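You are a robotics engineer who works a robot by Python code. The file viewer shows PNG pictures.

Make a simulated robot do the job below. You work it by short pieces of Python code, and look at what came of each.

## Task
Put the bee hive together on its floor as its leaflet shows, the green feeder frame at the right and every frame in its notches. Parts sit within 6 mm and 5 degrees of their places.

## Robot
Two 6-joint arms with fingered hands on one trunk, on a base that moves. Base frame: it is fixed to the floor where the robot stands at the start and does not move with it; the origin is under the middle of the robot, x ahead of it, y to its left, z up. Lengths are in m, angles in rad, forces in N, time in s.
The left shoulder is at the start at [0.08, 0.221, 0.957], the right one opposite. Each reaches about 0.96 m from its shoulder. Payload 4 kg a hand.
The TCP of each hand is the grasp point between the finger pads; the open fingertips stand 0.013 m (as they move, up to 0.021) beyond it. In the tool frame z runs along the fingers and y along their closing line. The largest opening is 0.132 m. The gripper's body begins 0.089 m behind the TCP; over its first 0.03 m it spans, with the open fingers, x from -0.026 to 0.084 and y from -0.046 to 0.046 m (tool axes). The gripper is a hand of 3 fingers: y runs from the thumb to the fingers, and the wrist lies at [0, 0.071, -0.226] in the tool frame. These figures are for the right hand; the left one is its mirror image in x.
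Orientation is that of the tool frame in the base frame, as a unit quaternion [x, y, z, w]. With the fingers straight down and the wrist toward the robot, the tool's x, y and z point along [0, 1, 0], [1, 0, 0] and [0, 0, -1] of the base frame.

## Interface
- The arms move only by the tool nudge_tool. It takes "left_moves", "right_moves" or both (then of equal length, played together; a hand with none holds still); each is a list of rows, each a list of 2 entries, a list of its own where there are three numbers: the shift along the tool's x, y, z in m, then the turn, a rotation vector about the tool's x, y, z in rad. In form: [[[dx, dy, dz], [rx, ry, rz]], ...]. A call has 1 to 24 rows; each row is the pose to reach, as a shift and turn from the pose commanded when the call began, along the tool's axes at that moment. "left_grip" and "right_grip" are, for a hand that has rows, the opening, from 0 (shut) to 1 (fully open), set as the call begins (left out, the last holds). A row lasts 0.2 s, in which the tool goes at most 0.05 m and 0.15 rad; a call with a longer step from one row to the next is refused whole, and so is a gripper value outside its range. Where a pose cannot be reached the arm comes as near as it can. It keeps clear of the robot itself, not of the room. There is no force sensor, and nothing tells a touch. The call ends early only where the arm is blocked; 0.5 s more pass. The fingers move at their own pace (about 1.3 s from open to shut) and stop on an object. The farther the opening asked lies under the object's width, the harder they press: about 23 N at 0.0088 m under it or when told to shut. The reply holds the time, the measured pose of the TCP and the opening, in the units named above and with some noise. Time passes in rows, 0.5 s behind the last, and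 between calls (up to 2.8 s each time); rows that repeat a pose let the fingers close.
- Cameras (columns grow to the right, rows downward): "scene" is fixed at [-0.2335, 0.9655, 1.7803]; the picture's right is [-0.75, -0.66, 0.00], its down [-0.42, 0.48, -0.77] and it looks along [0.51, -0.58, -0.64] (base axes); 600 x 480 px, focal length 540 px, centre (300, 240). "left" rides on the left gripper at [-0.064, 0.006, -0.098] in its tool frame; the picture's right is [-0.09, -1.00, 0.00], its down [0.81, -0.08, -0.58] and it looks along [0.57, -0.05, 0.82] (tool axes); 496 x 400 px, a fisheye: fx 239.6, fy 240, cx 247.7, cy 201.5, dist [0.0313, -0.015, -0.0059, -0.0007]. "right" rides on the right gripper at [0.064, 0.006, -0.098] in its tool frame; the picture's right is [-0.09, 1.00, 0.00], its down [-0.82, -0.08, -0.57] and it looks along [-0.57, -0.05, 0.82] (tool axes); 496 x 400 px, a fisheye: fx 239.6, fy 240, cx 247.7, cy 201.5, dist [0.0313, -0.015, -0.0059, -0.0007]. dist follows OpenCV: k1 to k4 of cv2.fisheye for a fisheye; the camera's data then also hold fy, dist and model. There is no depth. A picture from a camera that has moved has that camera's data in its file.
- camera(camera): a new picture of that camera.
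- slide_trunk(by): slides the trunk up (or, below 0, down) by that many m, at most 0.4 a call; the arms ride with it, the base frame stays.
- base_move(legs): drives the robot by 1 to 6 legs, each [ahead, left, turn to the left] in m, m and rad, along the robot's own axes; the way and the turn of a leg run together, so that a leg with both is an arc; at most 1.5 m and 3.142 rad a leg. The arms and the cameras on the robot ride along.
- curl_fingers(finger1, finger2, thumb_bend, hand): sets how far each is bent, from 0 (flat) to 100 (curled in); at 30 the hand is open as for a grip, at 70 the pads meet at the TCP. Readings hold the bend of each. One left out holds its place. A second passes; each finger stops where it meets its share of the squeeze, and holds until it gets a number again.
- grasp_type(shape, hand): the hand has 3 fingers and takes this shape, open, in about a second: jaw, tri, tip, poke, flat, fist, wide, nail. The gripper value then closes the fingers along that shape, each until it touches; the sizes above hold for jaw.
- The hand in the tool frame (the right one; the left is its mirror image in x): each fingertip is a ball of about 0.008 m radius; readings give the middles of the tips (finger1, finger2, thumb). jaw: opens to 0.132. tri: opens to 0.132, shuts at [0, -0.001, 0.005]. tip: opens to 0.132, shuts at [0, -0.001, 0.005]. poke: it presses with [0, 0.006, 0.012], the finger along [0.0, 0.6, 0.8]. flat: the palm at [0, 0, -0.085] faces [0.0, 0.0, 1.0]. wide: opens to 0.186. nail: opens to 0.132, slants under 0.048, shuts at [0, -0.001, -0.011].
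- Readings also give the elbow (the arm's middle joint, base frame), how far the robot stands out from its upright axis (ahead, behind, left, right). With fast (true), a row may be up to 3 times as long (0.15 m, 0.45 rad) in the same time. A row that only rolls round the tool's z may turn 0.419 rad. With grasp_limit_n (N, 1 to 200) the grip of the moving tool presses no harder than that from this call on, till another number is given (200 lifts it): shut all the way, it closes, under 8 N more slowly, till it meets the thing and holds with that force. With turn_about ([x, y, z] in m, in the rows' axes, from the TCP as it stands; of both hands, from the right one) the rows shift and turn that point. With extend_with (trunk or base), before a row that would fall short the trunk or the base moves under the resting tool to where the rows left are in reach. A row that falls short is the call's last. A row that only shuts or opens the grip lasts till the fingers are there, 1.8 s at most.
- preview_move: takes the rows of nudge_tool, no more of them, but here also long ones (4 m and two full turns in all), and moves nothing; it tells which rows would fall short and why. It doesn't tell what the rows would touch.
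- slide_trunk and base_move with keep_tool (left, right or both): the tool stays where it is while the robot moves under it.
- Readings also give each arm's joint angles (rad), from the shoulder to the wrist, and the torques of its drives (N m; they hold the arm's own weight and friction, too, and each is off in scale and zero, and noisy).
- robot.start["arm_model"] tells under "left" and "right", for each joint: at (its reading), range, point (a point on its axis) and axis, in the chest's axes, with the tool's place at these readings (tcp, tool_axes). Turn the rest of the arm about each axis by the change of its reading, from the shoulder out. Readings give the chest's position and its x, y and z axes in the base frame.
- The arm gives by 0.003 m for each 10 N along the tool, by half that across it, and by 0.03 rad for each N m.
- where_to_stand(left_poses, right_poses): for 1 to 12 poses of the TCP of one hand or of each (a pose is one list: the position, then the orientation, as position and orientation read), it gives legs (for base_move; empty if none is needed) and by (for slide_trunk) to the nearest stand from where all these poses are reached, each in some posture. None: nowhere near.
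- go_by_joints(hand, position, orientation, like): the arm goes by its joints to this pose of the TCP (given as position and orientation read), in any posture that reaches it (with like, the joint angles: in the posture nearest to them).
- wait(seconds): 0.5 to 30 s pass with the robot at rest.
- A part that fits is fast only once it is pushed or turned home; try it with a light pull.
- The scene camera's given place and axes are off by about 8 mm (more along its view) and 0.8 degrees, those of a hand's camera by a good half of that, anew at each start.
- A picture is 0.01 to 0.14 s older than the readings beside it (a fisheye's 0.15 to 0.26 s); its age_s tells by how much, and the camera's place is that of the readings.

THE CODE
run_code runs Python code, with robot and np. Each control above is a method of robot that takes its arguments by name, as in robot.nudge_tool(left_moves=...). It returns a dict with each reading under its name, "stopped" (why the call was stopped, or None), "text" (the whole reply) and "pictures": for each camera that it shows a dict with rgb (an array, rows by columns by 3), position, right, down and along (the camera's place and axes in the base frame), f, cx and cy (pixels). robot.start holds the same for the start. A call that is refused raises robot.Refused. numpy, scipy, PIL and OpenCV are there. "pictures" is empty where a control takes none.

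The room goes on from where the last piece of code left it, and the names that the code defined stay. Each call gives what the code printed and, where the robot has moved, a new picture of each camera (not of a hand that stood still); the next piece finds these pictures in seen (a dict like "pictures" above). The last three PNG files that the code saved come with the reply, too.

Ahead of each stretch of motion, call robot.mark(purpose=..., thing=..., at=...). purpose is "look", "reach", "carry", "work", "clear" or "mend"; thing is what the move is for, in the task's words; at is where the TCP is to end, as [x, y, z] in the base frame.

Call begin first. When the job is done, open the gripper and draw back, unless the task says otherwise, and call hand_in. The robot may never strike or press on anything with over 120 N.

Request:
begin()

```text
The code runs in /workdir/runs/start0.
time: 0.0
left_position: [0.5328, 0.6854, 0.5666]
left_orientation: [0.686, 0.684, 0.248, -0.003]
left_width: 0.1319
left_shape: jaw
left_bend: [30.0, 30.0, 30.0]
left_fingertips: [[-0.0114, 0.0743, 0.0047], [0.0112, 0.0739, 0.0051], [0.0003, -0.075, 0.0037]]
left_joint angles: [0.716, 0.651, 0.0, 1.353, -0.531, -2.012, -0.819]
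left_joint torques: [-3.22, 30.51, -0.02, 7.35, -0.02, -0.22, -0.25]
left_elbow: [0.2711, 0.3873, 0.6814]
right_position: [0.27, -0.2075, 0.9981]
right_orientation: [0.707, 0.707, -0.001, -0.001]
right_width: 0.132
right_shape: jaw
right_bend: [30.0, 30.0, 30.0]
right_fingertips: [[0.0126, 0.0745, 0.0046], [-0.0127, 0.0739, 0.0051], [0.0001, -0.0744, 0.0039]]
right_joint angles: [-0.052, 1.316, 0.0, 2.278, -0.037, 1.995, 0.024]
right_joint torques: [-1.18, 19.38, -0.46, -2.13, -0.32, -0.41, 0.13]
right_elbow: [0.4517, -0.2004, 0.8965]
trunk travel left (down, up): [-0.21, 0.63]
robot x, y, heading: [-0.0017, -0.0018, -0.001]
stands out: [0.615, 0.29, 0.705, 0.295]
chest position: [0.0027, 0.001, 0.9571]
chest axes: [[1.0, 0.0, -0.0029], [0.0, 1.0, -0.0011], [0.0029, 0.0011, 1.0]]
at 0 s; pictures: scene, right, left
```

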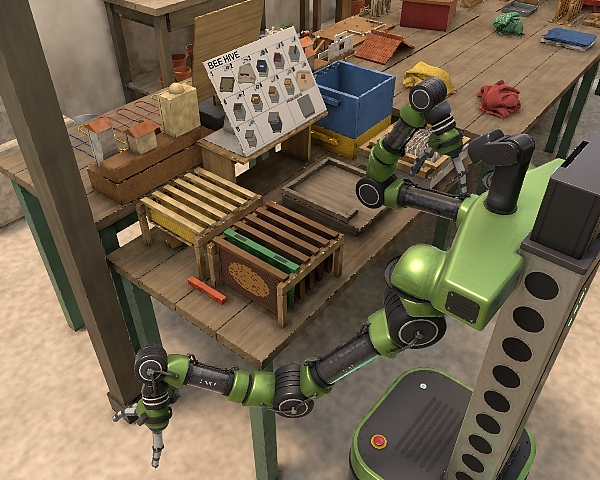

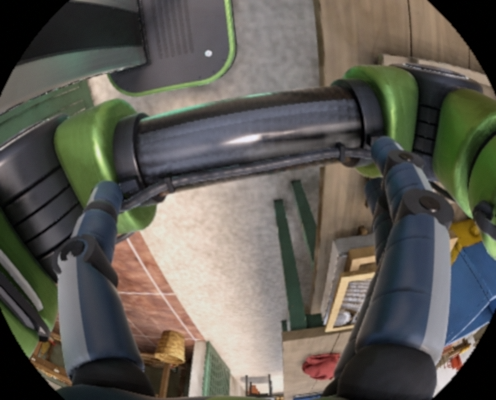

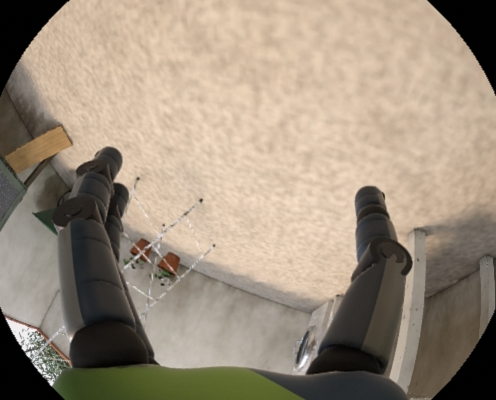

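```python
import numpy as np, cv2, json
from PIL import Image
S=robot.start
print(S.keys())
for k,v in S['pictures'].items():
    print(k,{a:(b if a!='rgb' else b.shape) for a,b in v.items()})
print(json.dumps(S['arm_model'],default=str))
sc=S['pictures']['scene']['rgb']
def crop(im,x0,y0,x1,y1,s,name):
    I=Image.fromarray(im[y0:y1,x0:x1]).resize((int((x1-x0)*s),int((y1-y0)*s)),Image.LANCZOS); I.save(name)
crop(sc,190,15,340,165,7,'a.png')
crop(sc,100,140,400,380,4,'b.png')
crop(sc,270,40,500,250,5,'c.png')
```

```text
dict_keys(['stopped', 'text', 'time', 'left_position', 'left_orientation', 'left_width', 'left_shape', 'left_bend', 'left_fingertips', 'left_joint angles', 'left_joint torques', 'left_elbow', 'right_position', 'right_orientation', 'right_width', 'right_shape', 'right_bend', 'right_fingertips', 'right_joint angles', 'right_joint torques', 'right_elbow', 'trunk travel left (down, up)', 'robot x, y, heading', 'stands out', 'chest position', 'chest axes', 'pictures', 'arm_model'])
scene {'position': array([-0.2335,  0.9655,  1.7803]), 'right': array([-0.7548, -0.6559,  0.    ]), 'down': array([-0.4178,  0.4808, -0.7709]), 'along': array([ 0.5057, -0.5819, -0.637 ]), 'f': 539.9, 'cx': 300.0, 'cy': 240.0, 'age_s': 0.072, 'rgb': (480, 600, 3)}
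right {'position': array([ 0.2758, -0.1423,  1.0959]), 'right': array([ 9.956e-01, -9.380e-02, -9.000e-04]), 'down': array([-0.0762, -0.8134,  0.5767]), 'along': array([-0.0548, -0.574 , -0.817 ]), 'f': 239.6, 'cx': 247.7, 'cy': 201.5, 'fy': 240.0, 'dist': array([ 0.0313, -0.015 , -0.0059, -0.0007]), 'model': 'fisheye', 'age_s': 0.159, 'rgb': (400, 496, 3)}
left {'position': array([0.5095, 0.5934, 0.633 ]), 'right': array([-0.9309, -0.0239, -0.3643]), 'down': array([-0.3123,  0.5689,  0.7607]), 'along': array([ 0.189 ,  0.822 , -0.5371]), 'f': 239.6, 'cx': 247.7, 'cy': 201.5, 'fy': 240.0, 'dist': array([ 0.0313, -0.015 , -0.0059, -0.0007]), 'model': 'fisheye', 'age_s': 0.234, 'rgb': (400, 496, 3)}
{"left": {"at": [0.71506, 0.65014, 0.0, 1.35333, -0.52988, -2.01254, -0.81926], "range": [[-1.8675, 1.8675], [-1.15192, 2.16421], [0.0, 0.0], [0.03491, 2.56563], [-2.86234, 2.86234], [-2.00713, 2.00713], [-3.00197, 3.00197]], "point": [[0.0769, 0.2196, 0.1042], [0.0772, 0.2197, 0.0006], [0.1289, 0.2645, -0.0887], [0.2722, 0.3887, -0.2741], [0.3592, 0.4642, -0.2624], [0.5184, 0.6025, -0.1642], [0.4944, 0.624, -0.2264]], "axis": [[-0.0029, -0.0011, 1.0], [0.6556, -0.7551, 0.001], [0.0, 0.0, 0.0], [0.6556, -0.7551, 0.001], [-0.6843, -0.5947, -0.422], [0.7271, -0.5121, -0.4573], [0.343, -0.306, 0.8881]], "slides": [false, false, false, false, false, false, false], "tcp": [0.5287, 0.6851, -0.3855], "tool_axes": [[-0.0619, 0.936, 0.3464], [0.9385, -0.0636, 0.3394], [0.3397, 0.3461, -0.8745]]}, "right": {"at": [-0.05271, 1.31511, 0.0, 2.27678, -0.03718, 1.99543, 0.02496], "range": [[-1.8675, 1.8675], [-1.15192, 2.16421], [0.0, 0.0], [0.03491, 2.56563], [-2.86234, 2.86234], [-2.00713, 2.00713], [-3.00197, 3.00197]], "point": [[0.0769, -0.222, 0.1037], [0.0772, -0.2219, 0.0001], [0.186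, -0.2162, -0.028], [0.4493, -0.2022, -0.0569], [0.4355, -0.2031, 0.0581], [0.3338, -0.2087, 0.2672], [0.289, -0.2086, 0.2133]], "axis": [[0.0029, 0.0011, -1.0], [0.0527, -0.9986, -0.001], [0.0, 0.0, 0.0], [0.0527, -0.9986, -0.001], [-0.4373, -0.024, 0.899], [0.0192, -0.9997, -0.0173], [-0.6391, 0.001, -0.7691]], "slides": [false, false, false, false, false, false, false], "tcp": [0.2641, -0.2084, 0.0412], "tool_axes": [[0.0, 1.0, 0.0013], [1.0, 0.0, 0.0048], [0.0048, 0.0013, -1.0]]}}
at 0 s; pictures: a.png, b.png, c.png
```

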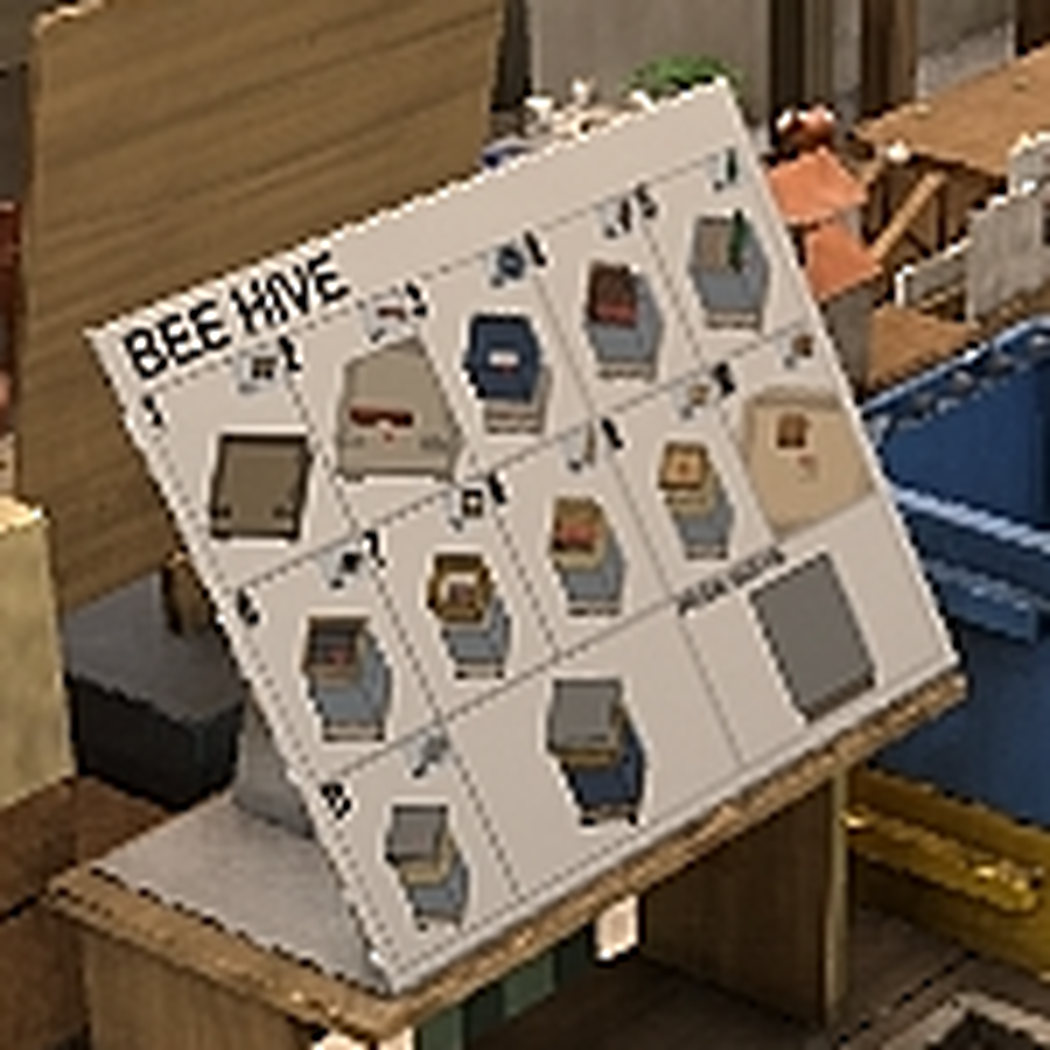

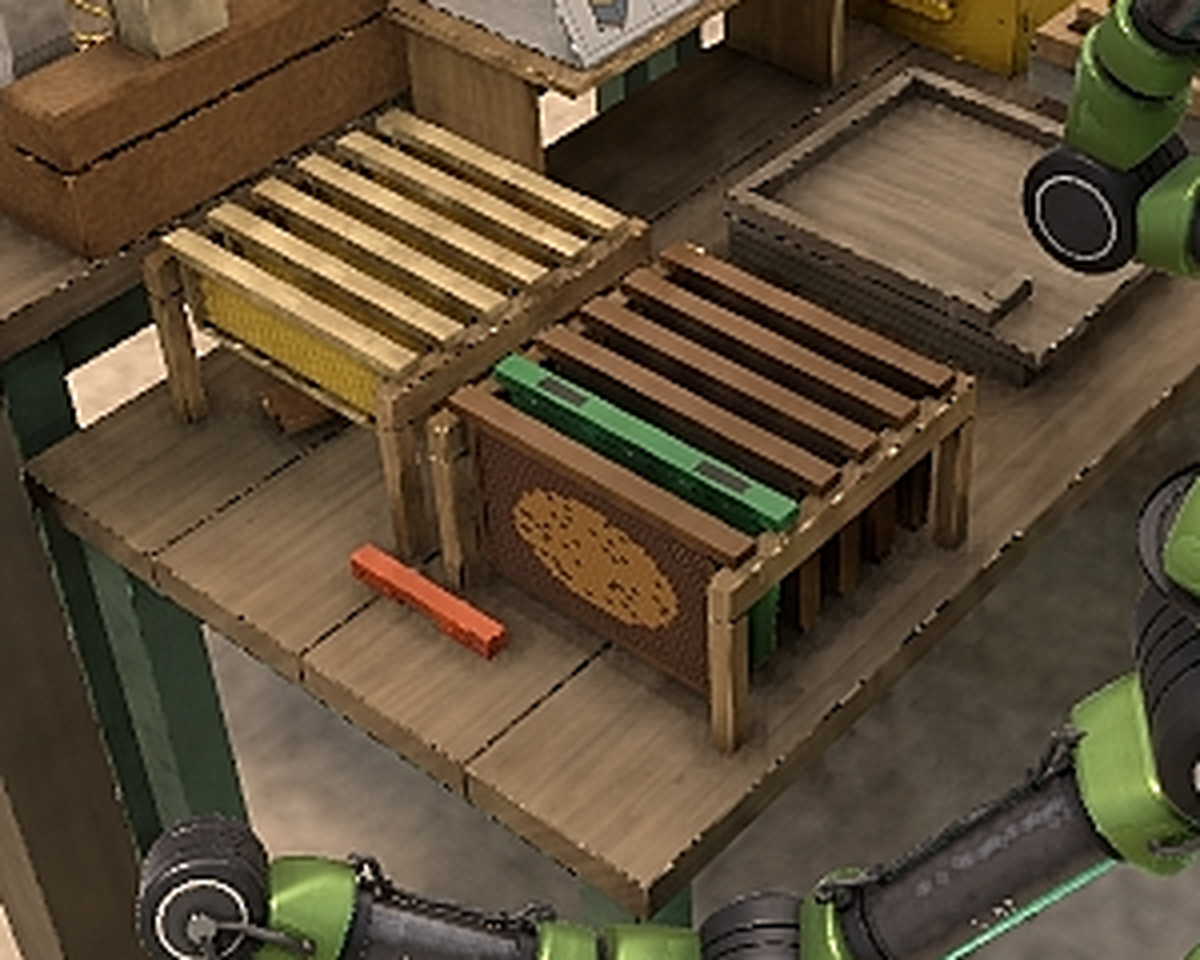

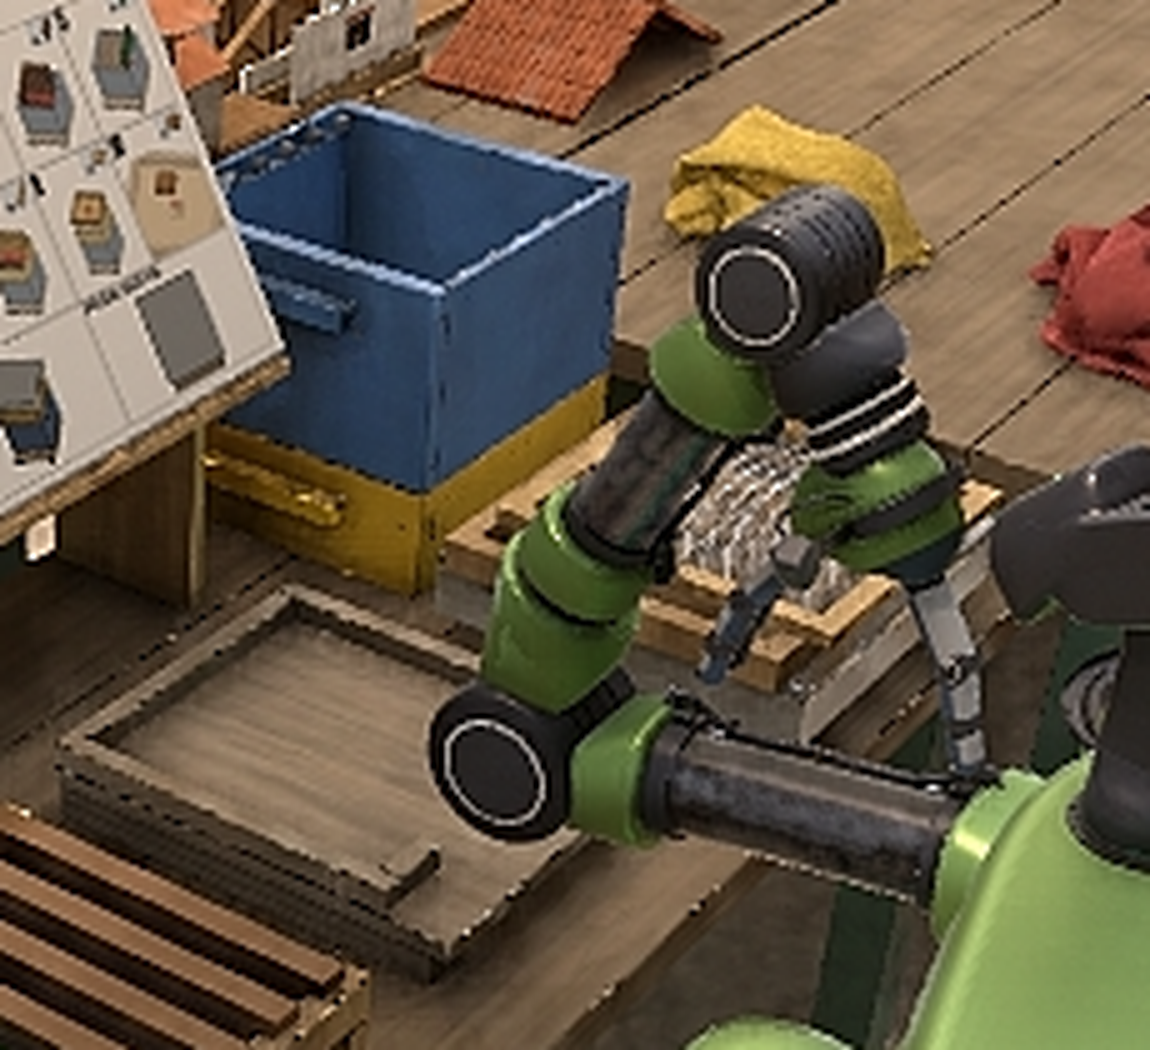

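```python
def avgpic(cam,n=8):
    L=[]
    for i in range(n):
        r=robot.camera(camera=cam); L.append(r['pictures'][cam])
    p=dict(L[-1]); p['rgb']=np.clip(np.mean([l['rgb'].astype(float) for l in L],0),0,255).round().astype(np.uint8)
    return p
r=robot.camera(camera='scene'); print(r['text']); print(r.keys())
P0=avgpic('scene',10)
im=P0['rgb']
src=np.float32([[190+85/7,15+330/7],[190+722/7,15+78/7],[190+958/7,15+662/7],[190+392/7,15+985/7]])-0.5
dst=np.float32([[0,0],[1300,0],[1300,1000],[0,1000]])
H=cv2.getPerspectiveTransform(src,dst)
Image.fromarray(cv2.warpPerspective(im,H,(1300,1000),flags=cv2.INTER_CUBIC)).save('a.png')
crop(im,0,0,600,480,2.2,'b.png')
```

```text
taken
dict_keys(['stopped', 'text', 'taken', 'pictures'])
at 0 s; pictures: a.png, b.png
```

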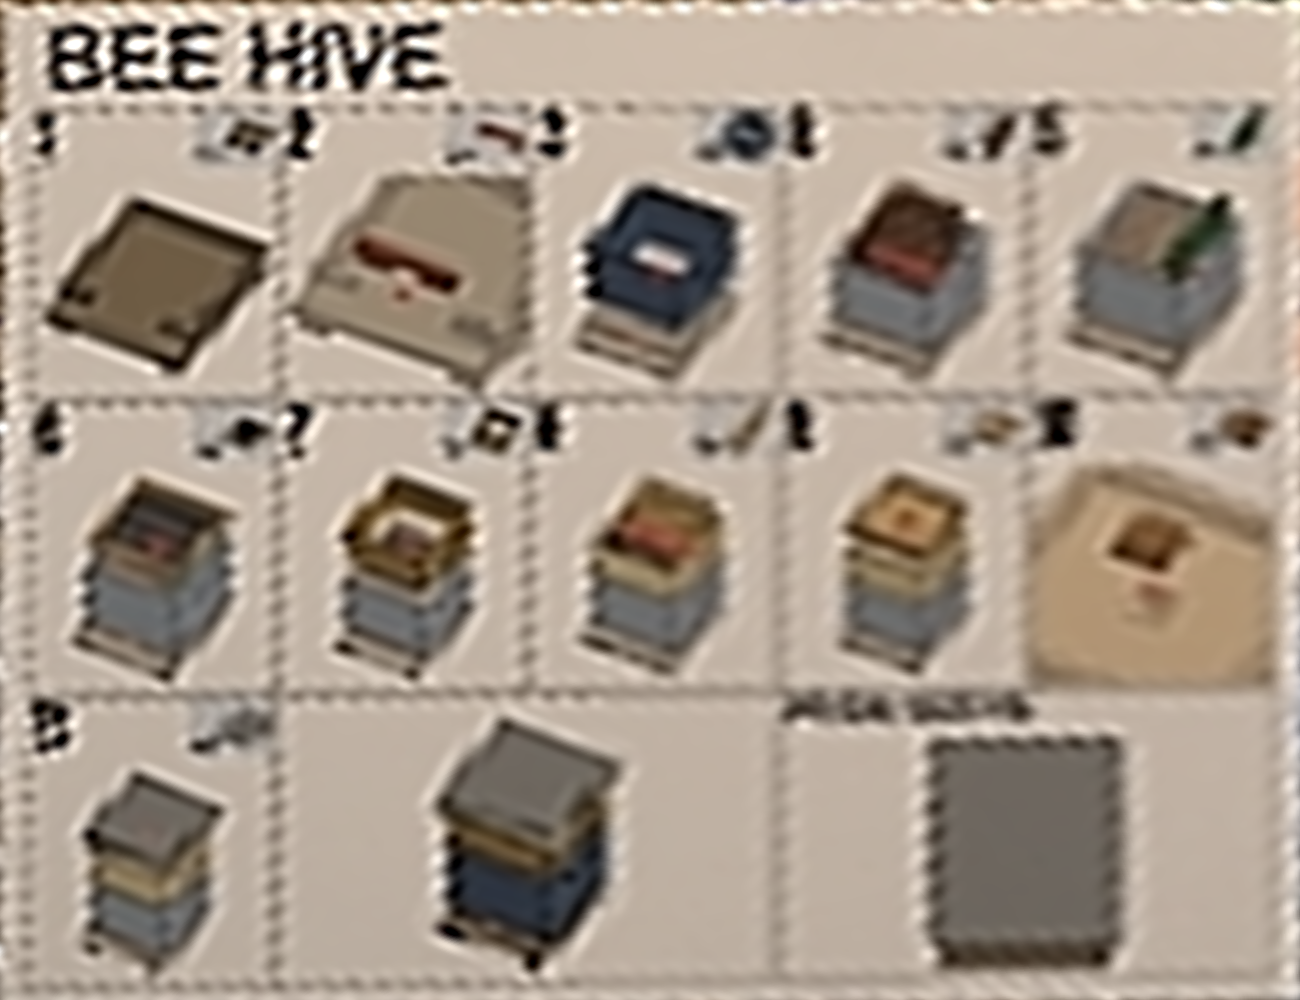

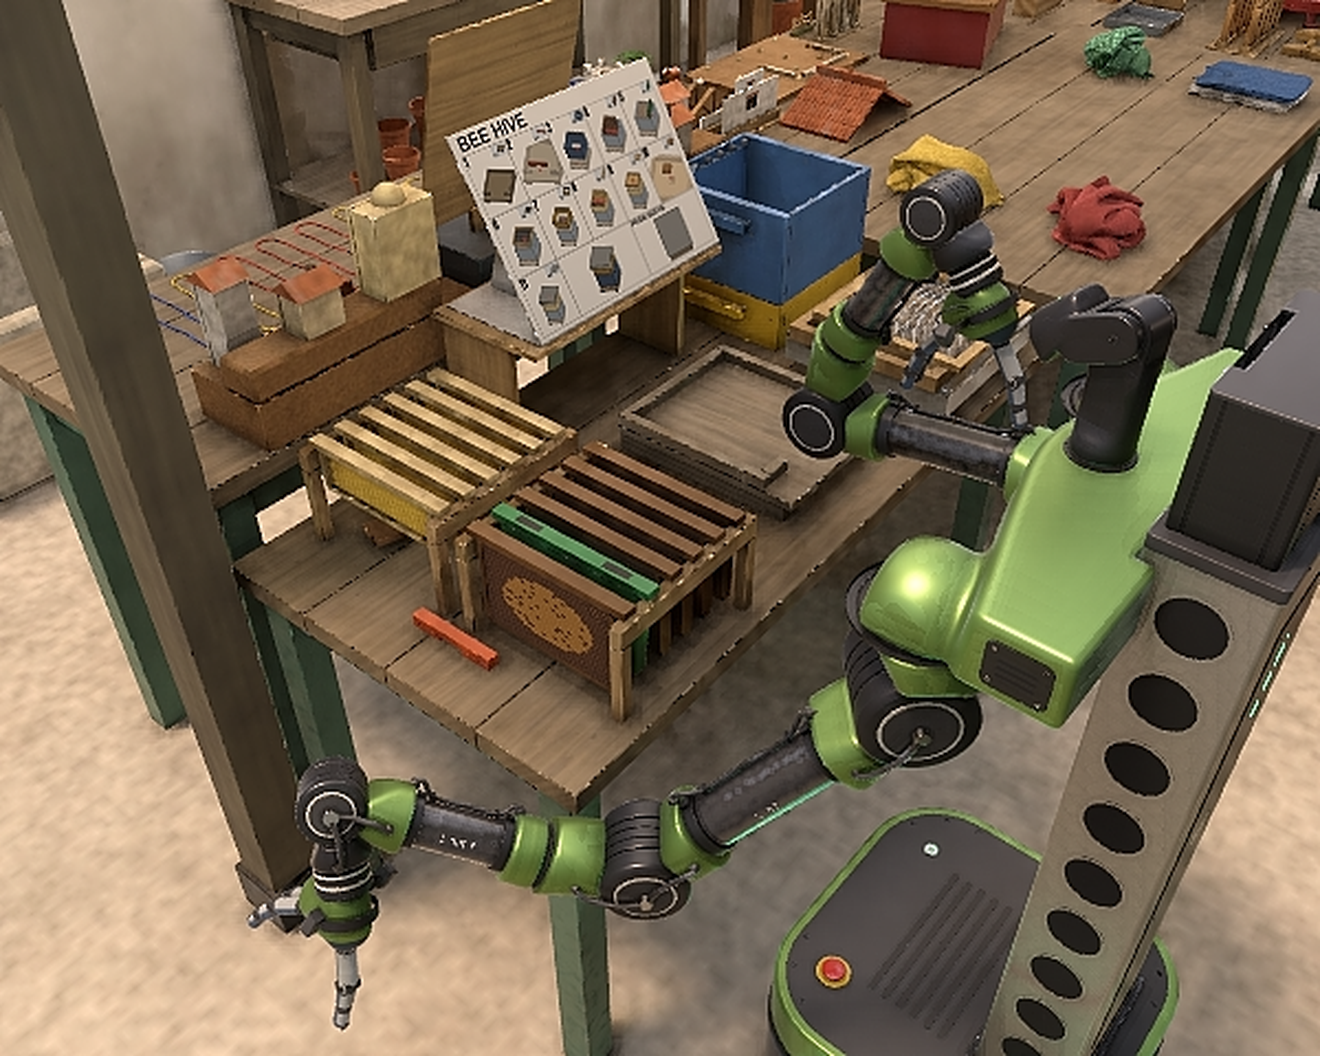

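```python
from scipy.spatial.transform import Rotation as Rot
from scipy.optimize import least_squares
np.set_printoptions(precision=4,suppress=True,linewidth=160)
def axes(p):
    M=np.array([p['right'],p['down'],p['along']],float).T
    U,_,Vt=np.linalg.svd(M); return U@Vt
def ray(p,u,v):
    R=axes(p)
    if p.get('model')=='fisheye':
        x=(u-p['cx'])/p['f']; y=(v-p['cy'])/p['fy']; td=np.hypot(x,y); k=p['dist']; t=td
        for i in range(20):
            f=t*(1+k[0]*t**2+k[1]*t**4+k[2]*t**6+k[3]*t**8)-td
            df=1+3*k[0]*t**2+5*k[1]*t**4+7*k[2]*t**6+9*k[3]*t**8
            t-=f/df
        d=np.array([np.sin(t)*x/max(td,1e-9),np.sin(t)*y/max(td,1e-9),np.cos(t)])
    else:
        d=np.array([(u-p['cx'])/p['f'],(v-p['cy'])/p['f'],1.]); d/=np.linalg.norm(d)
    return np.array(p['position'],float),R@d
def proj(p,X):
    X=np.asarray(X,float); R=axes(p); c=(X-np.array(p['position']))@R
    if p.get('model')=='fisheye':
        r=np.hypot(c[...,0],c[...,1]); t=np.arctan2(r,c[...,2]); k=p['dist']
        tt=np.minimum(t,1.45)
        td=tt*(1+k[0]*tt**2+k[1]*tt**4+k[2]*tt**6+k[3]*tt**8)+(t-tt)*3
        s=td/np.maximum(r,1e-12)
        return np.stack([p['cx']+p['f']*c[...,0]*s,p['cy']+p['fy']*c[...,1]*s],-1)
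    return np.stack([p['cx']+p['f']*c[...,0]/c[...,2],p['cy']+p['f']*c[...,1]/c[...,2]],-1)
def onz(p,u,v,z):
    o,d=ray(p,u,v); return o+d*(z-o[2])/d[2]
def onax(p,u,v,ax,z):
    o,d=ray(p,u,v); return o+d*(z-o[ax])/d[ax]
def tri(obs):
    A=np.zeros((3,3)); b=np.zeros(3)
    for p,u,v in obs:
        o,d=ray(p,u,v); M=np.eye(3)-np.outer(d,d); A+=M; b+=M@o
    X=np.linalg.solve(A,b)
    return X,[ (proj(p,X)-[u,v]).round(1) for p,u,v in obs]
from PIL import ImageDraw
def zoom(p,x0,y0,x1,y1,s,name,pts=None,lines=None,grid=10,gain=1.0):
    im=p['rgb'] if isinstance(p,dict) else p
    if gain!=1: im=np.clip(255*(im/255.)**(1/gain),0,255).astype(np.uint8)
    I=Image.fromarray(im[y0:y1,x0:x1]).resize((int((x1-x0)*s),int((y1-y0)*s)),Image.BICUBIC)
    D=ImageDraw.Draw(I)
    f=lambda u,v:((u-x0+.5)*s,(v-y0+.5)*s)
    if grid:
        for u in range((x0//grid+1)*grid,x1,grid):
            a=f(u,0)[0]; D.line([(a,0),(a,8)],fill='yellow'); D.text((a-8,9),str(u),fill='yellow')
        for v in range((y0//grid+1)*grid,y1,grid):
            a=f(0,v)[1]; D.line([(0,a),(8,a)],fill='yellow'); D.text((10,a-5),str(v),fill='yellow')
    for X in (pts if pts is not None else []):
        a,b=f(*proj(p,X)); D.ellipse([a-3,b-3,a+3,b+3],outline='cyan')
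    for A,B in (lines or []):
        q=proj(p,np.linspace(A,B,20)); D.line([f(*w) for w in q],fill='magenta')
    I.save(name)
R0=avgpic('right',6); L0=avgpic('left',3)
zoom(R0,248,200,496,400,5,'a.png')
zoom(R0,248,0,496,200,5,'b.png')
for z in (0.66,0.7,0.74):
    print(z,[onz(P0,u,v,z) for u,v in [(261.5,363.5),(106,257),(468,137)]])
print(onz(P0,135,424,0),onz(P0,78,330,0))
```

```text
0.66 [array([0.4055, 0.3799, 0.66  ]), array([1.0605, 0.4046, 0.66  ]), array([ 0.568 , -1.0416,  0.66  ])]
0.7 [array([0.3827, 0.4008, 0.7   ]), array([1.0143, 0.4246, 0.7   ]), array([ 0.5394, -0.97  ,  0.7   ])]
0.74 [array([0.3599, 0.4217, 0.74  ]), array([0.9681, 0.4447, 0.74  ]), array([ 0.5108, -0.8983,  0.74  ])]
[0.9418 0.535  0.    ] [1.5024 0.4259 0.    ]
at 0 s; pictures: a.png, b.png
```

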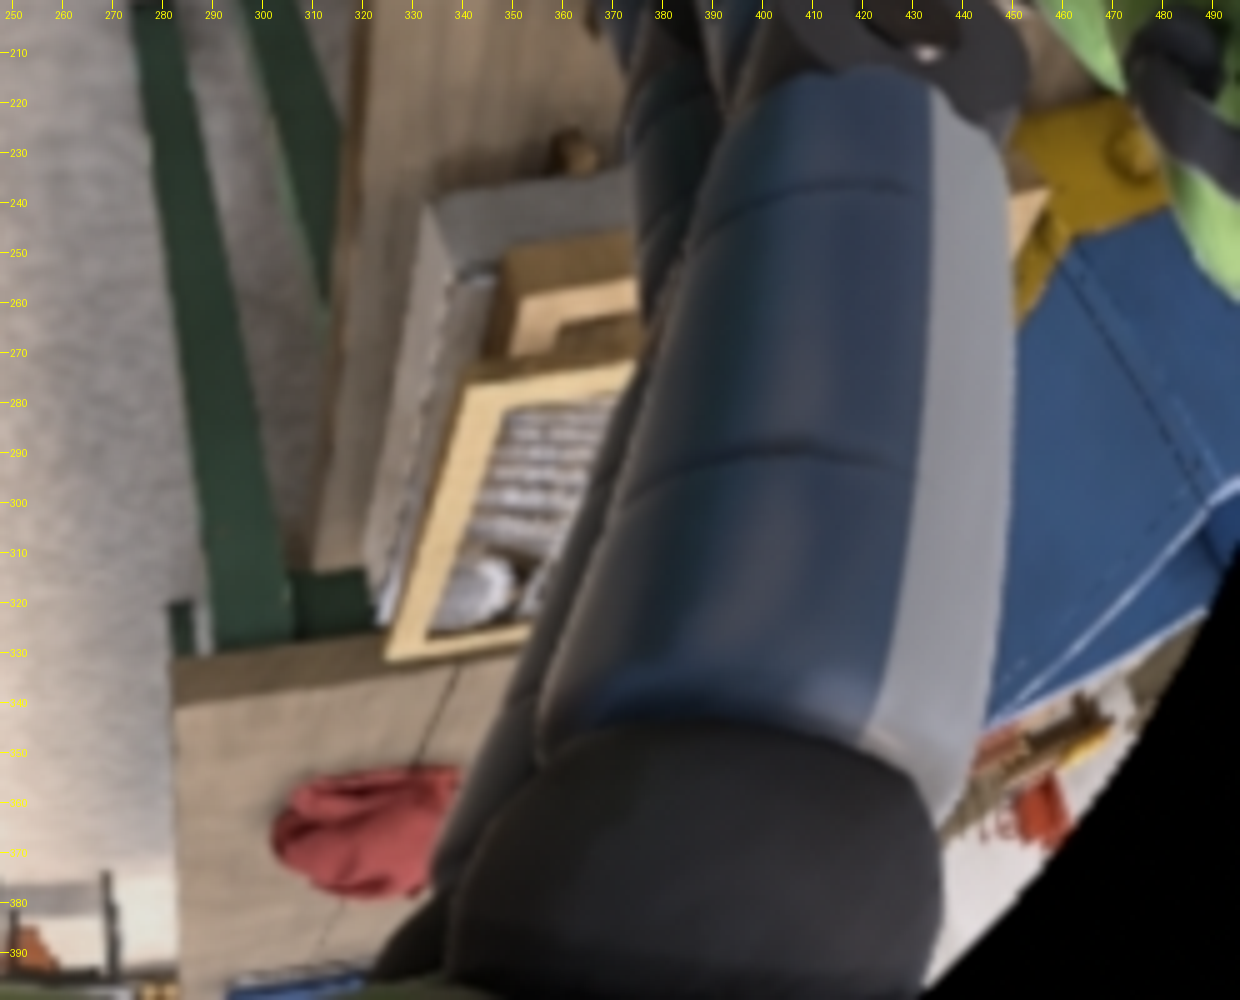

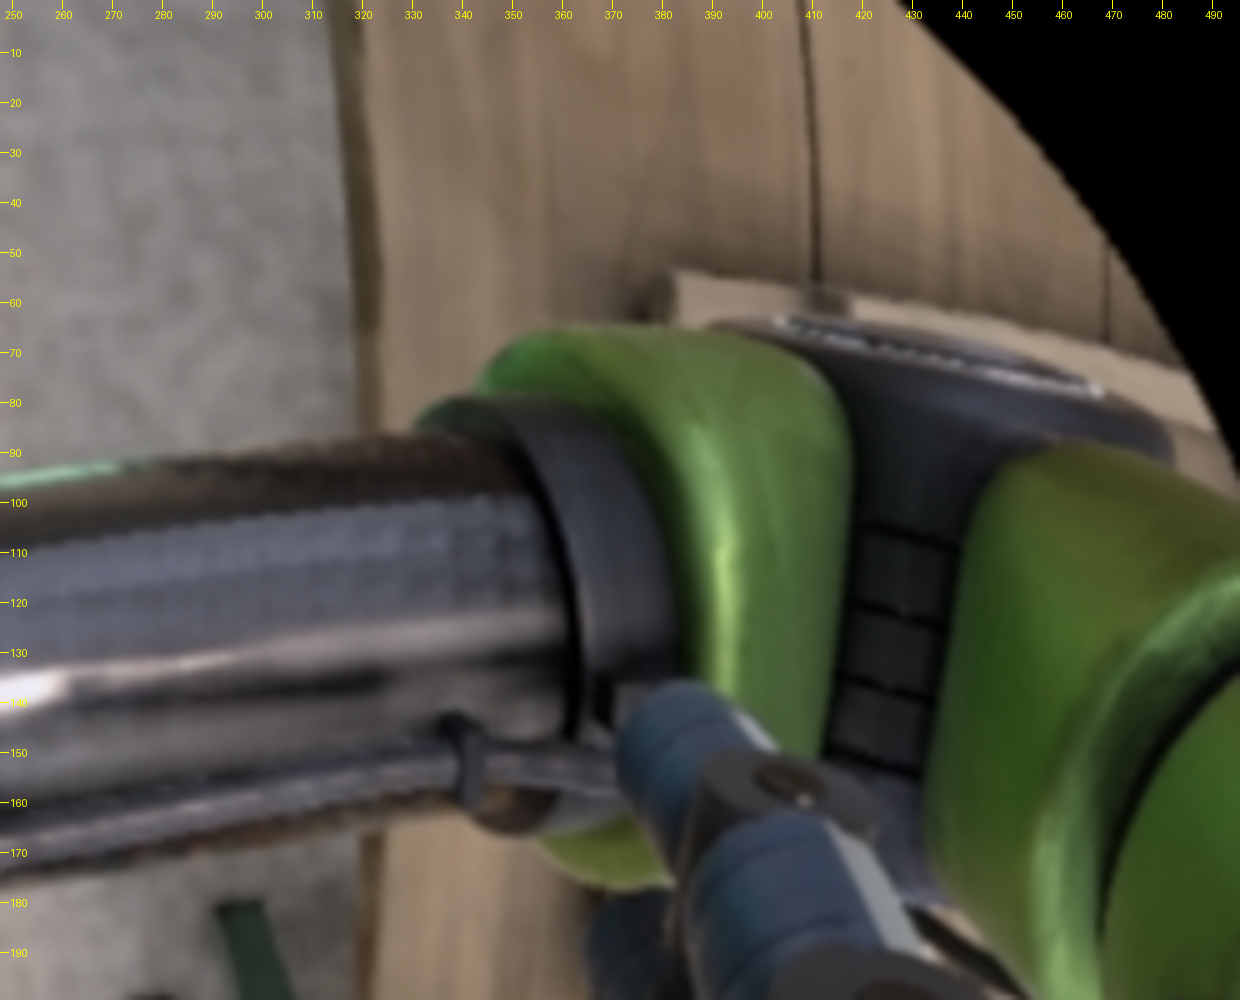

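```python
print(tri([(P0,358.5,228.5),(R0,382.5,53.5)]))
print(tri([(P0,357.5,97.5),(R0,490,299.5)]))
print(tri([(P0,354,138),(R0,461,247)]))
print(tri([(P0,395,76),(R0,447,343)]))
for z in (0.62,0.64,0.66,0.68,0.7):
    print(z,onz(R0,323,60,z),onz(R0,324,180,z),onz(R0,310,313,z),onz(P0,261.5,363.5,z),onz(P0,380,233,z))
zoom(P0,270,60,480,250,6,'a.png')
zoom(P0,100,150,350,380,5,'b.png')
```

```text
(array([ 0.483 , -0.1397,  0.7441]), [array([1.2, 1.1]), array([3.2, 0.1])])
(array([ 0.7928, -0.5435,  0.9568]), [array([ 2.9, -3.5]), array([ 1.3, -6.7])])
(array([ 0.8202, -0.5657,  0.7721]), [array([ 0.6, -2.3]), array([-0.9, -3. ])])
(array([ 0.7692, -0.7407,  0.9719]), [array([ 2.1, -1.1]), array([ 1.7, -2.6])])
0.62 [ 0.4178 -0.1618  0.62  ] [ 0.429  -0.4317  0.62  ] [ 0.4488 -1.0653  0.62  ] [0.4283 0.359  0.62  ] [ 0.5053 -0.3028  0.62  ]
0.64 [ 0.4118 -0.161   0.64  ] [ 0.4225 -0.4196  0.64  ] [ 0.4415 -1.0266  0.64  ] [0.4169 0.3694 0.64  ] [ 0.4926 -0.2809  0.64  ]
0.66 [ 0.4058 -0.1602  0.66  ] [ 0.4161 -0.4074  0.66  ] [ 0.4343 -0.9878  0.66  ] [0.4055 0.3799 0.66  ] [ 0.4799 -0.259   0.66  ]
0.68 [ 0.3999 -0.1594  0.68  ] [ 0.4097 -0.3953  0.68  ] [ 0.427 -0.949  0.68 ] [0.3941 0.3904 0.68  ] [ 0.4671 -0.2372  0.68  ]
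0.7 [ 0.3939 -0.1585  0.7   ] [ 0.4032 -0.3831  0.7   ] [ 0.4197 -0.9102  0.7   ] [0.3827 0.4008 0.7   ] [ 0.4544 -0.2153  0.7   ]
at 0 s; pictures: a.png, b.png
```

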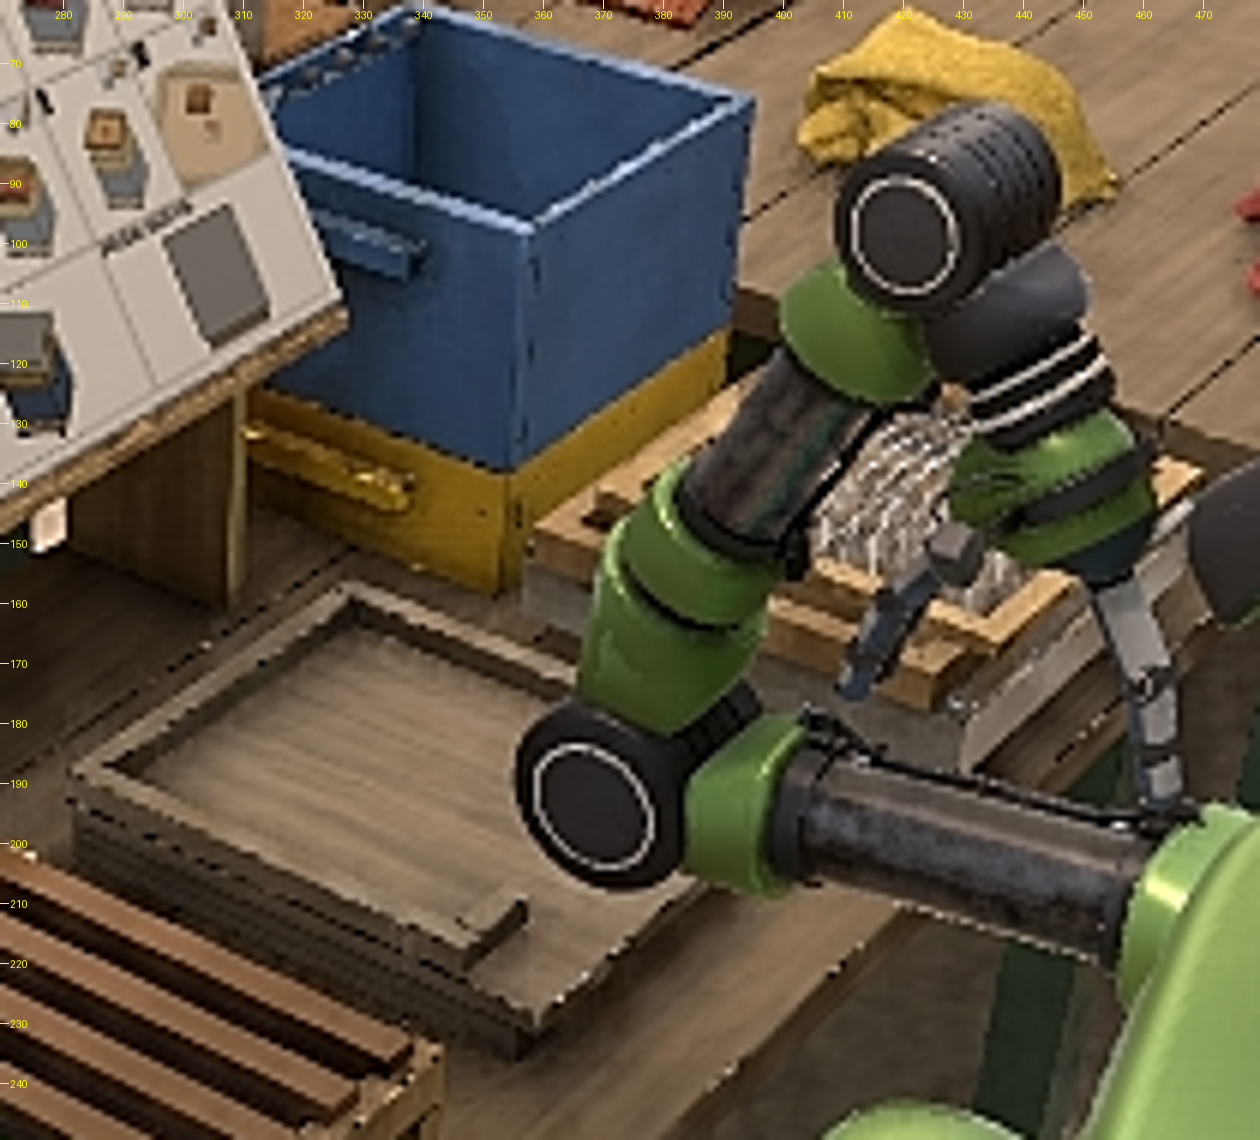

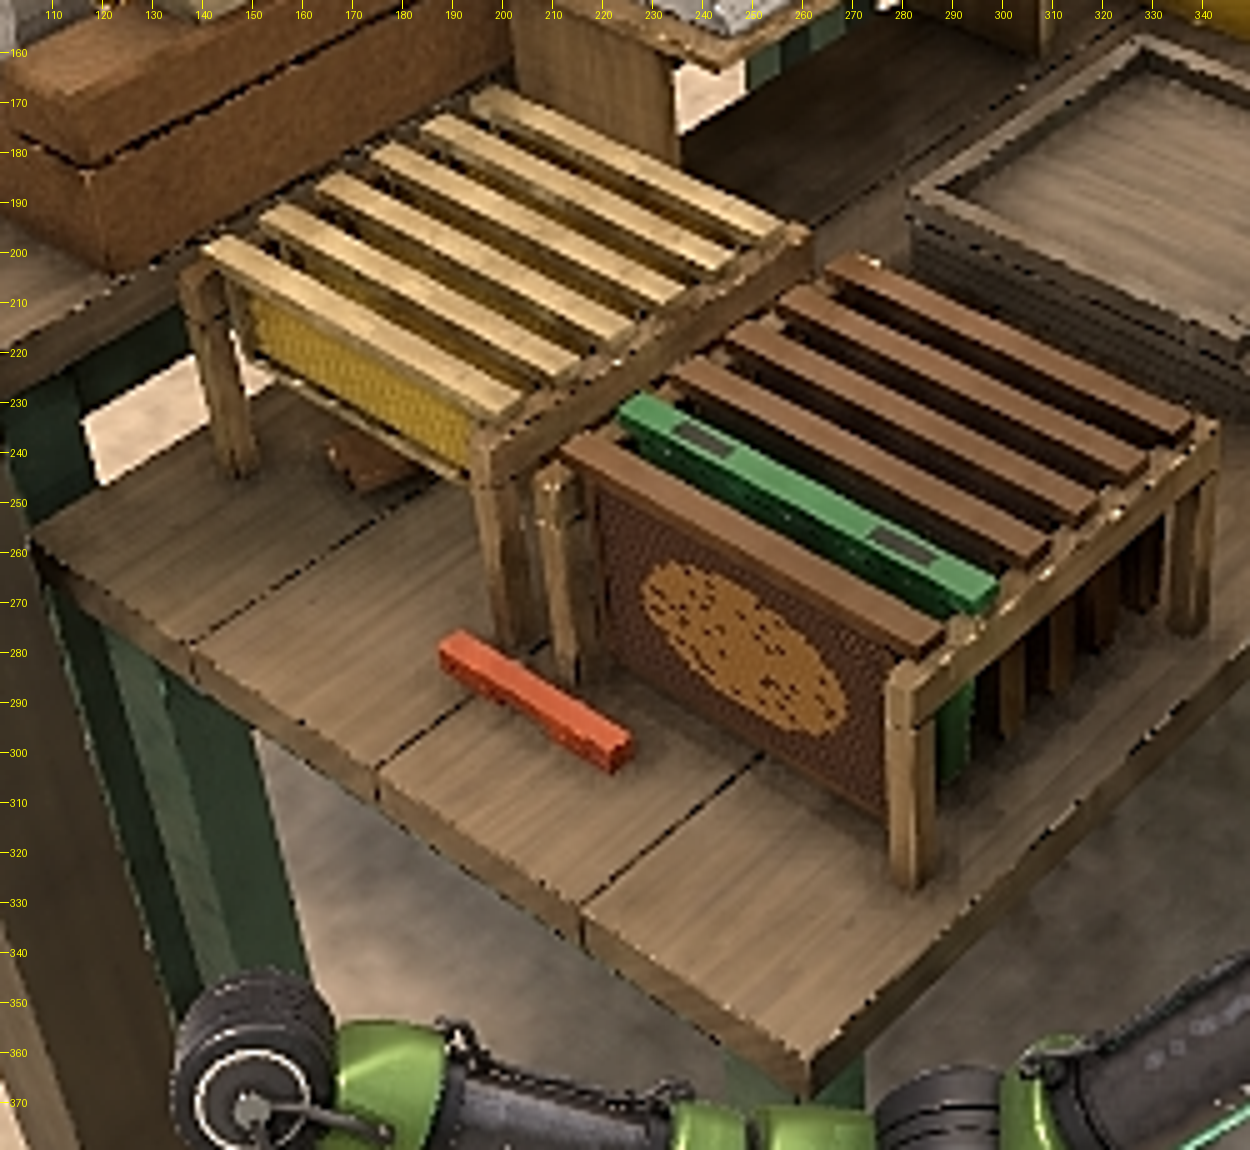

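```python
AM=S['arm_model']
def fk(h,q,chest=None,full=False):
    m=AM[h]; T=np.eye(4); pts=[]; axs=[]
    for i in range(7):
        p=np.array(m['point'][i]); a=np.array(m['axis'][i],float)
        pts.append(T[:3,:3]@p+T[:3,3]); axs.append(T[:3,:3]@a)
        if i==2: continue
        a/=np.linalg.norm(a)
        R=Rot.from_rotvec(a*(q[i]-m['at'][i])).as_matrix()
        Ti=np.eye(4); Ti[:3,:3]=R; Ti[:3,3]=p-R@p; T=T@Ti
    A=np.array(m['tool_axes']).T; U,_,Vt=np.linalg.svd(A); A=U@Vt
    pos=T[:3,:3]@np.array(m['tcp'])+T[:3,3]; R=T[:3,:3]@A
    pts=np.array(pts); axs=np.array(axs)
    if chest is not None:
        c,C=chest; pos=c+C@pos; R=C@R; pts=c+pts@C.T; axs=axs@C.T
    return (pos,R,pts,axs) if full else (pos,R)
def chest_of(r): return np.array(r['chest position']),np.array(r['chest axes']).T
def mkchest(x,y,z,th=0): return np.array([x,y,z],float),Rot.from_euler('z',th).as_matrix()
for h in ('left','right'):
    p,R,pts,axs=fk(h,S[h+'_joint angles'],chest_of(S),True); print(h,p,S[h+'_position'],Rot.from_matrix(R).as_quat()); 
    p,R,pts,axs=fk(h,np.zeros(7),None,True); print(p,'\n',R,'\n',pts,'\n',axs)
ZT=0.695
for n,(u,v,z) in dict(red1=(190,278,.715),red2=(223,298,.715),rackleg1=(281,327,ZT),rackleg2=(337,276,ZT),rackleg3=(214,287,ZT),yl1=(147,245,ZT),yl2=(203,279,ZT),brown=(172,244,ZT),
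   fl_bl=(281,188,.755),fl_br=(328,157,.755),fl_fl=(359,229,.735),yb=(353,158.5,ZT),stand=(308,161,ZT),tabl=(106,257,ZT)).items(): print(n,onz(P0,u,v,z))
print('rack top',onax(P0,280,286,0,onz(P0,281,327,ZT)[0]))
print('stand top',onax(P0,309,122,0,onz(P0,308,161,ZT)[0]))
```

```text
left [0.53   0.6866 0.5698] [0.5328, 0.6854, 0.5666] [ 0.6847  0.6847  0.2497 -0.0038]
[ 0.1709  0.2208 -0.9344] 
 [[ 0.      0.7641  0.645 ]
 [ 1.     -0.0008  0.0009]
 [ 0.0012  0.645  -0.7641]] 
 [[ 0.0769  0.2196  0.1042]
 [ 0.0772  0.2197  0.0006]
 [ 0.0776  0.2199 -0.1119]
 [ 0.1163  0.2202 -0.3743]
 [ 0.0786  0.2203 -0.4837]
 [ 0.0794  0.2205 -0.7164]
 [ 0.0797  0.2206 -0.7864]] 
 [[-0.0029 -0.0011  1.    ]
 [-0.0001 -1.     -0.0012]
 [ 0.      0.      0.    ]
 [-0.0001 -1.     -0.0012]
 [-0.003  -0.0012  1.    ]
 [-0.     -1.     -0.0012]
 [-0.003  -0.0012  1.    ]]
right [ 0.2667 -0.2074  0.9977] [0.27, -0.2075, 0.9981] [0.707  0.7072 0.0016 0.001 ]
[ 0.1708 -0.2209 -0.9351] 
 [[-0.0001  0.7641  0.6451]
 [ 1.     -0.0007  0.0009]
 [ 0.0011  0.6451 -0.7641]] 
 [[ 0.0769 -0.222   0.1037]
 [ 0.0772 -0.2219  0.0001]
 [ 0.0776 -0.2218 -0.1124]
 [ 0.1163 -0.2215 -0.3748]
 [ 0.0787 -0.2214 -0.4844]
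 [ 0.0793 -0.2211 -0.717 ]
 [ 0.0795 -0.221  -0.7871]] 
 [[ 0.0029  0.0011 -1.    ]
 [ 0.     -1.     -0.0012]
 [ 0.      0.      0.    ]
 [ 0.     -1.     -0.0012]
 [ 0.003   0.0011 -1.    ]
 [ 0.0001 -1.     -0.0012]
 [ 0.003   0.0011 -1.    ]]
red1 [0.7375 0.3268 0.715 ]
red2 [0.6078 0.3192 0.715 ]
rackleg1 [0.4294 0.2792 0.695 ]
rackleg2 [0.4383 0.0278 0.695 ]
rackleg3 [0.6752 0.2941 0.695 ]
yl1 [0.9724 0.3058 0.695 ]
yl2 [0.724  0.2928 0.695 ]
brown [0.9174 0.2515 0.695 ]
fl_bl [ 0.8096 -0.137   0.755 ]
fl_br [ 0.8161 -0.3987  0.755 ]
fl_fl [ 0.4928 -0.1506  0.735 ]
yb [ 0.7977 -0.5331  0.695 ]
stand [ 0.9169 -0.4051  0.695 ]
tabl [1.02   0.4221 0.695 ]
rack top [0.4294 0.2779 0.8451]
stand top [ 0.9169 -0.4084  0.8581]
at 0 s; pictures: none, as the robot has not moved
```

```python
for i in range(3):
    p=robot.camera(camera='left')['pictures']['left']; print(p['position'],p['along'],p['age_s'])
RNG={h:np.array(AM[h]['range']) for h in AM}
JI=[0,1,3,4,5,6]
def ik(h,pos,R,chest,q0,it=60):
    q=np.array(q0,float).copy()
    for k in range(it):
        p,Rc,pts,axs=fk(h,q,chest,True)
        e=np.r_[pos-p,0.3*Rot.from_matrix(R@Rc.T).as_rotvec()]
        if np.linalg.norm(e)<1e-5: break
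        J=np.array([np.r_[np.cross(axs[i],p-pts[i]),0.3*axs[i]] for i in JI]).T
        dq=J.T@np.linalg.solve(J@J.T+1e-5*np.eye(6),e); m=np.abs(dq).max()
        if m>0.4: dq*=0.4/m
        q[JI]+=dq; q=np.clip(q,RNG[h][:,0],RNG[h][:,1])
    return q,np.linalg.norm(e)
def ikall(h,pos,R,chest,n=30):
    rs=np.random.RandomState(0); out=[]
    for i in range(n):
        q,e=ik(h,pos,R,chest,rs.uniform(RNG[h][:,0],RNG[h][:,1]),40)
        if e<1e-3 and all(np.abs(q-o).max()>0.05 for o in out): out.append(q)
    return out
def Rdown(yaw_deg,tilt_about_y=0,tilt_about_x=0):
    # tool y points along base heading yaw; z down
    a=np.radians(yaw_deg); y=np.array([np.cos(a),np.sin(a),0]); z=np.array([0,0,-1.]); R=np.array([np.cross(y,z),y,z]).T
    return R@Rot.from_euler('y',tilt_about_y,degrees=True).as_matrix()@Rot.from_euler('x',tilt_about_x,degrees=True).as_matrix()
for ch,h,pos,yaw in [(mkchest(0,0,1.3),'left',[.67,.33,.72],-90),(mkchest(0,0,1.3),'left',[.67,.33,.72],90),
                     (mkchest(.15,-.1,1.25),'left',[.67,.33,.72],-90),(mkchest(.15,-.1,1.25),'left',[.67,.33,.72],90),
                     (mkchest(.15,-.1,1.25),'left',[.55,-.27,.75],180),(mkchest(.15,-.1,1.25),'left',[.55,-.27,.75],0),
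                     (mkchest(.15,-.1,1.25),'left',[.68,-.27,1.05],-90),(mkchest(.15,-.1,1.25),'left',[.68,-.27,1.05],90),
                     (mkchest(.28,-.45,1.3),'left',[.92,-.54,.95],90),(mkchest(.28,-.45,1.3),'left',[.68,-.14,.92],90),
                     (mkchest(.28,-.45,1.3),'right',[.92,-.79,.95],-90),(mkchest(.28,-.45,1.3),'right',[.68,-.40,.92],-90)]:
    print(ch[0],h,pos,yaw); 
    for q in ikall(h,np.array(pos),Rdown(yaw),ch,14): print('    ',q.round(2),fk(h,q,ch,True)[2][3].round(2))
```

```text
[0.5095 0.5934 0.633 ] [ 0.189   0.822  -0.5371] 0.234
[0.5095 0.5934 0.633 ] [ 0.189   0.822  -0.5371] 0.234
[0.5095 0.5934 0.633 ] [ 0.189   0.822  -0.5371] 0.234
[0.  0.  1.3] left [0.67, 0.33, 0.72] -90
     [0.07 0.66 0.   0.78 2.44 1.43 1.6 ] [0.34 0.24 1.03]
     [ 0.07  0.66  0.    0.78 -0.7  -1.43 -1.54] [0.34 0.24 1.03]
[0.  0.  1.3] left [0.67, 0.33, 0.72] 90
     [ 0.3   0.82  0.    0.48 -2.48  1.55 -1.97] [0.36 0.31 1.07]
     [ 0.3   0.82  0.    0.49  0.66 -1.55  1.18] [0.36 0.31 1.07]
[ 0.15 -0.1   1.25] left [0.67, 0.33, 0.72] -90
     [0.31 0.23 0.   1.6  2.48 1.58 1.17] [0.35 0.16 0.89]
     [ 0.31  0.23  0.    1.6  -0.66 -1.58 -1.97] [0.35 0.16 0.89]
[ 0.15 -0.1   1.25] left [0.67, 0.33, 0.72] 90
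[ 0.15 -0.1   1.25] left [0.55, -0.27, 0.75] 180
     [-1.    0.25  0.    1.66  2.57  1.5   0.92] [0.3  0.01 0.9 ]
     [-1.    0.25  0.    1.66 -0.57 -1.5  -2.22] [0.3  0.01 0.9 ]
[ 0.15 -0.1   1.25] left [0.55, -0.27, 0.75] 0
[ 0.15 -0.1   1.25] left [0.68, -0.27, 1.05] -90
[ 0.15 -0.1   1.25] left [0.68, -0.27, 1.05] 90
     [-0.61  0.86  0.    1.6  -2.54  1.94 -0.58] [ 0.48 -0.06  1.03]
     [-0.61  0.86  0.    1.6   0.6  -1.94  2.56] [ 0.48 -0.06  1.03]
[ 0.28 -0.45  1.3 ] left [0.92, -0.54, 0.95] 90
     [-0.4   0.77  0.    1.26 -2.5   1.69 -0.98] [ 0.62 -0.34  1.06]
     [-0.4   0.77  0.    1.26  0.64 -1.69  2.16] [ 0.62 -0.34  1.06]
[ 0.28 -0.45  1.3 ] left [0.68, -0.14, 0.92] 90
[ 0.28 -0.45  1.3 ] right [0.92, -0.79, 0.95] -90
[ 0.28 -0.45  1.3 ] right [0.68, -0.4, 0.92] -90
     [-0.56  0.18  0.    2.14 -2.54  1.85 -0.7 ] [ 0.45 -0.62  0.94]
     [-0.56  0.18  0.    2.14  0.6  -1.85  2.44] [ 0.45 -0.62  0.94]
at 0 s; pictures: none, as the robot has not moved
```

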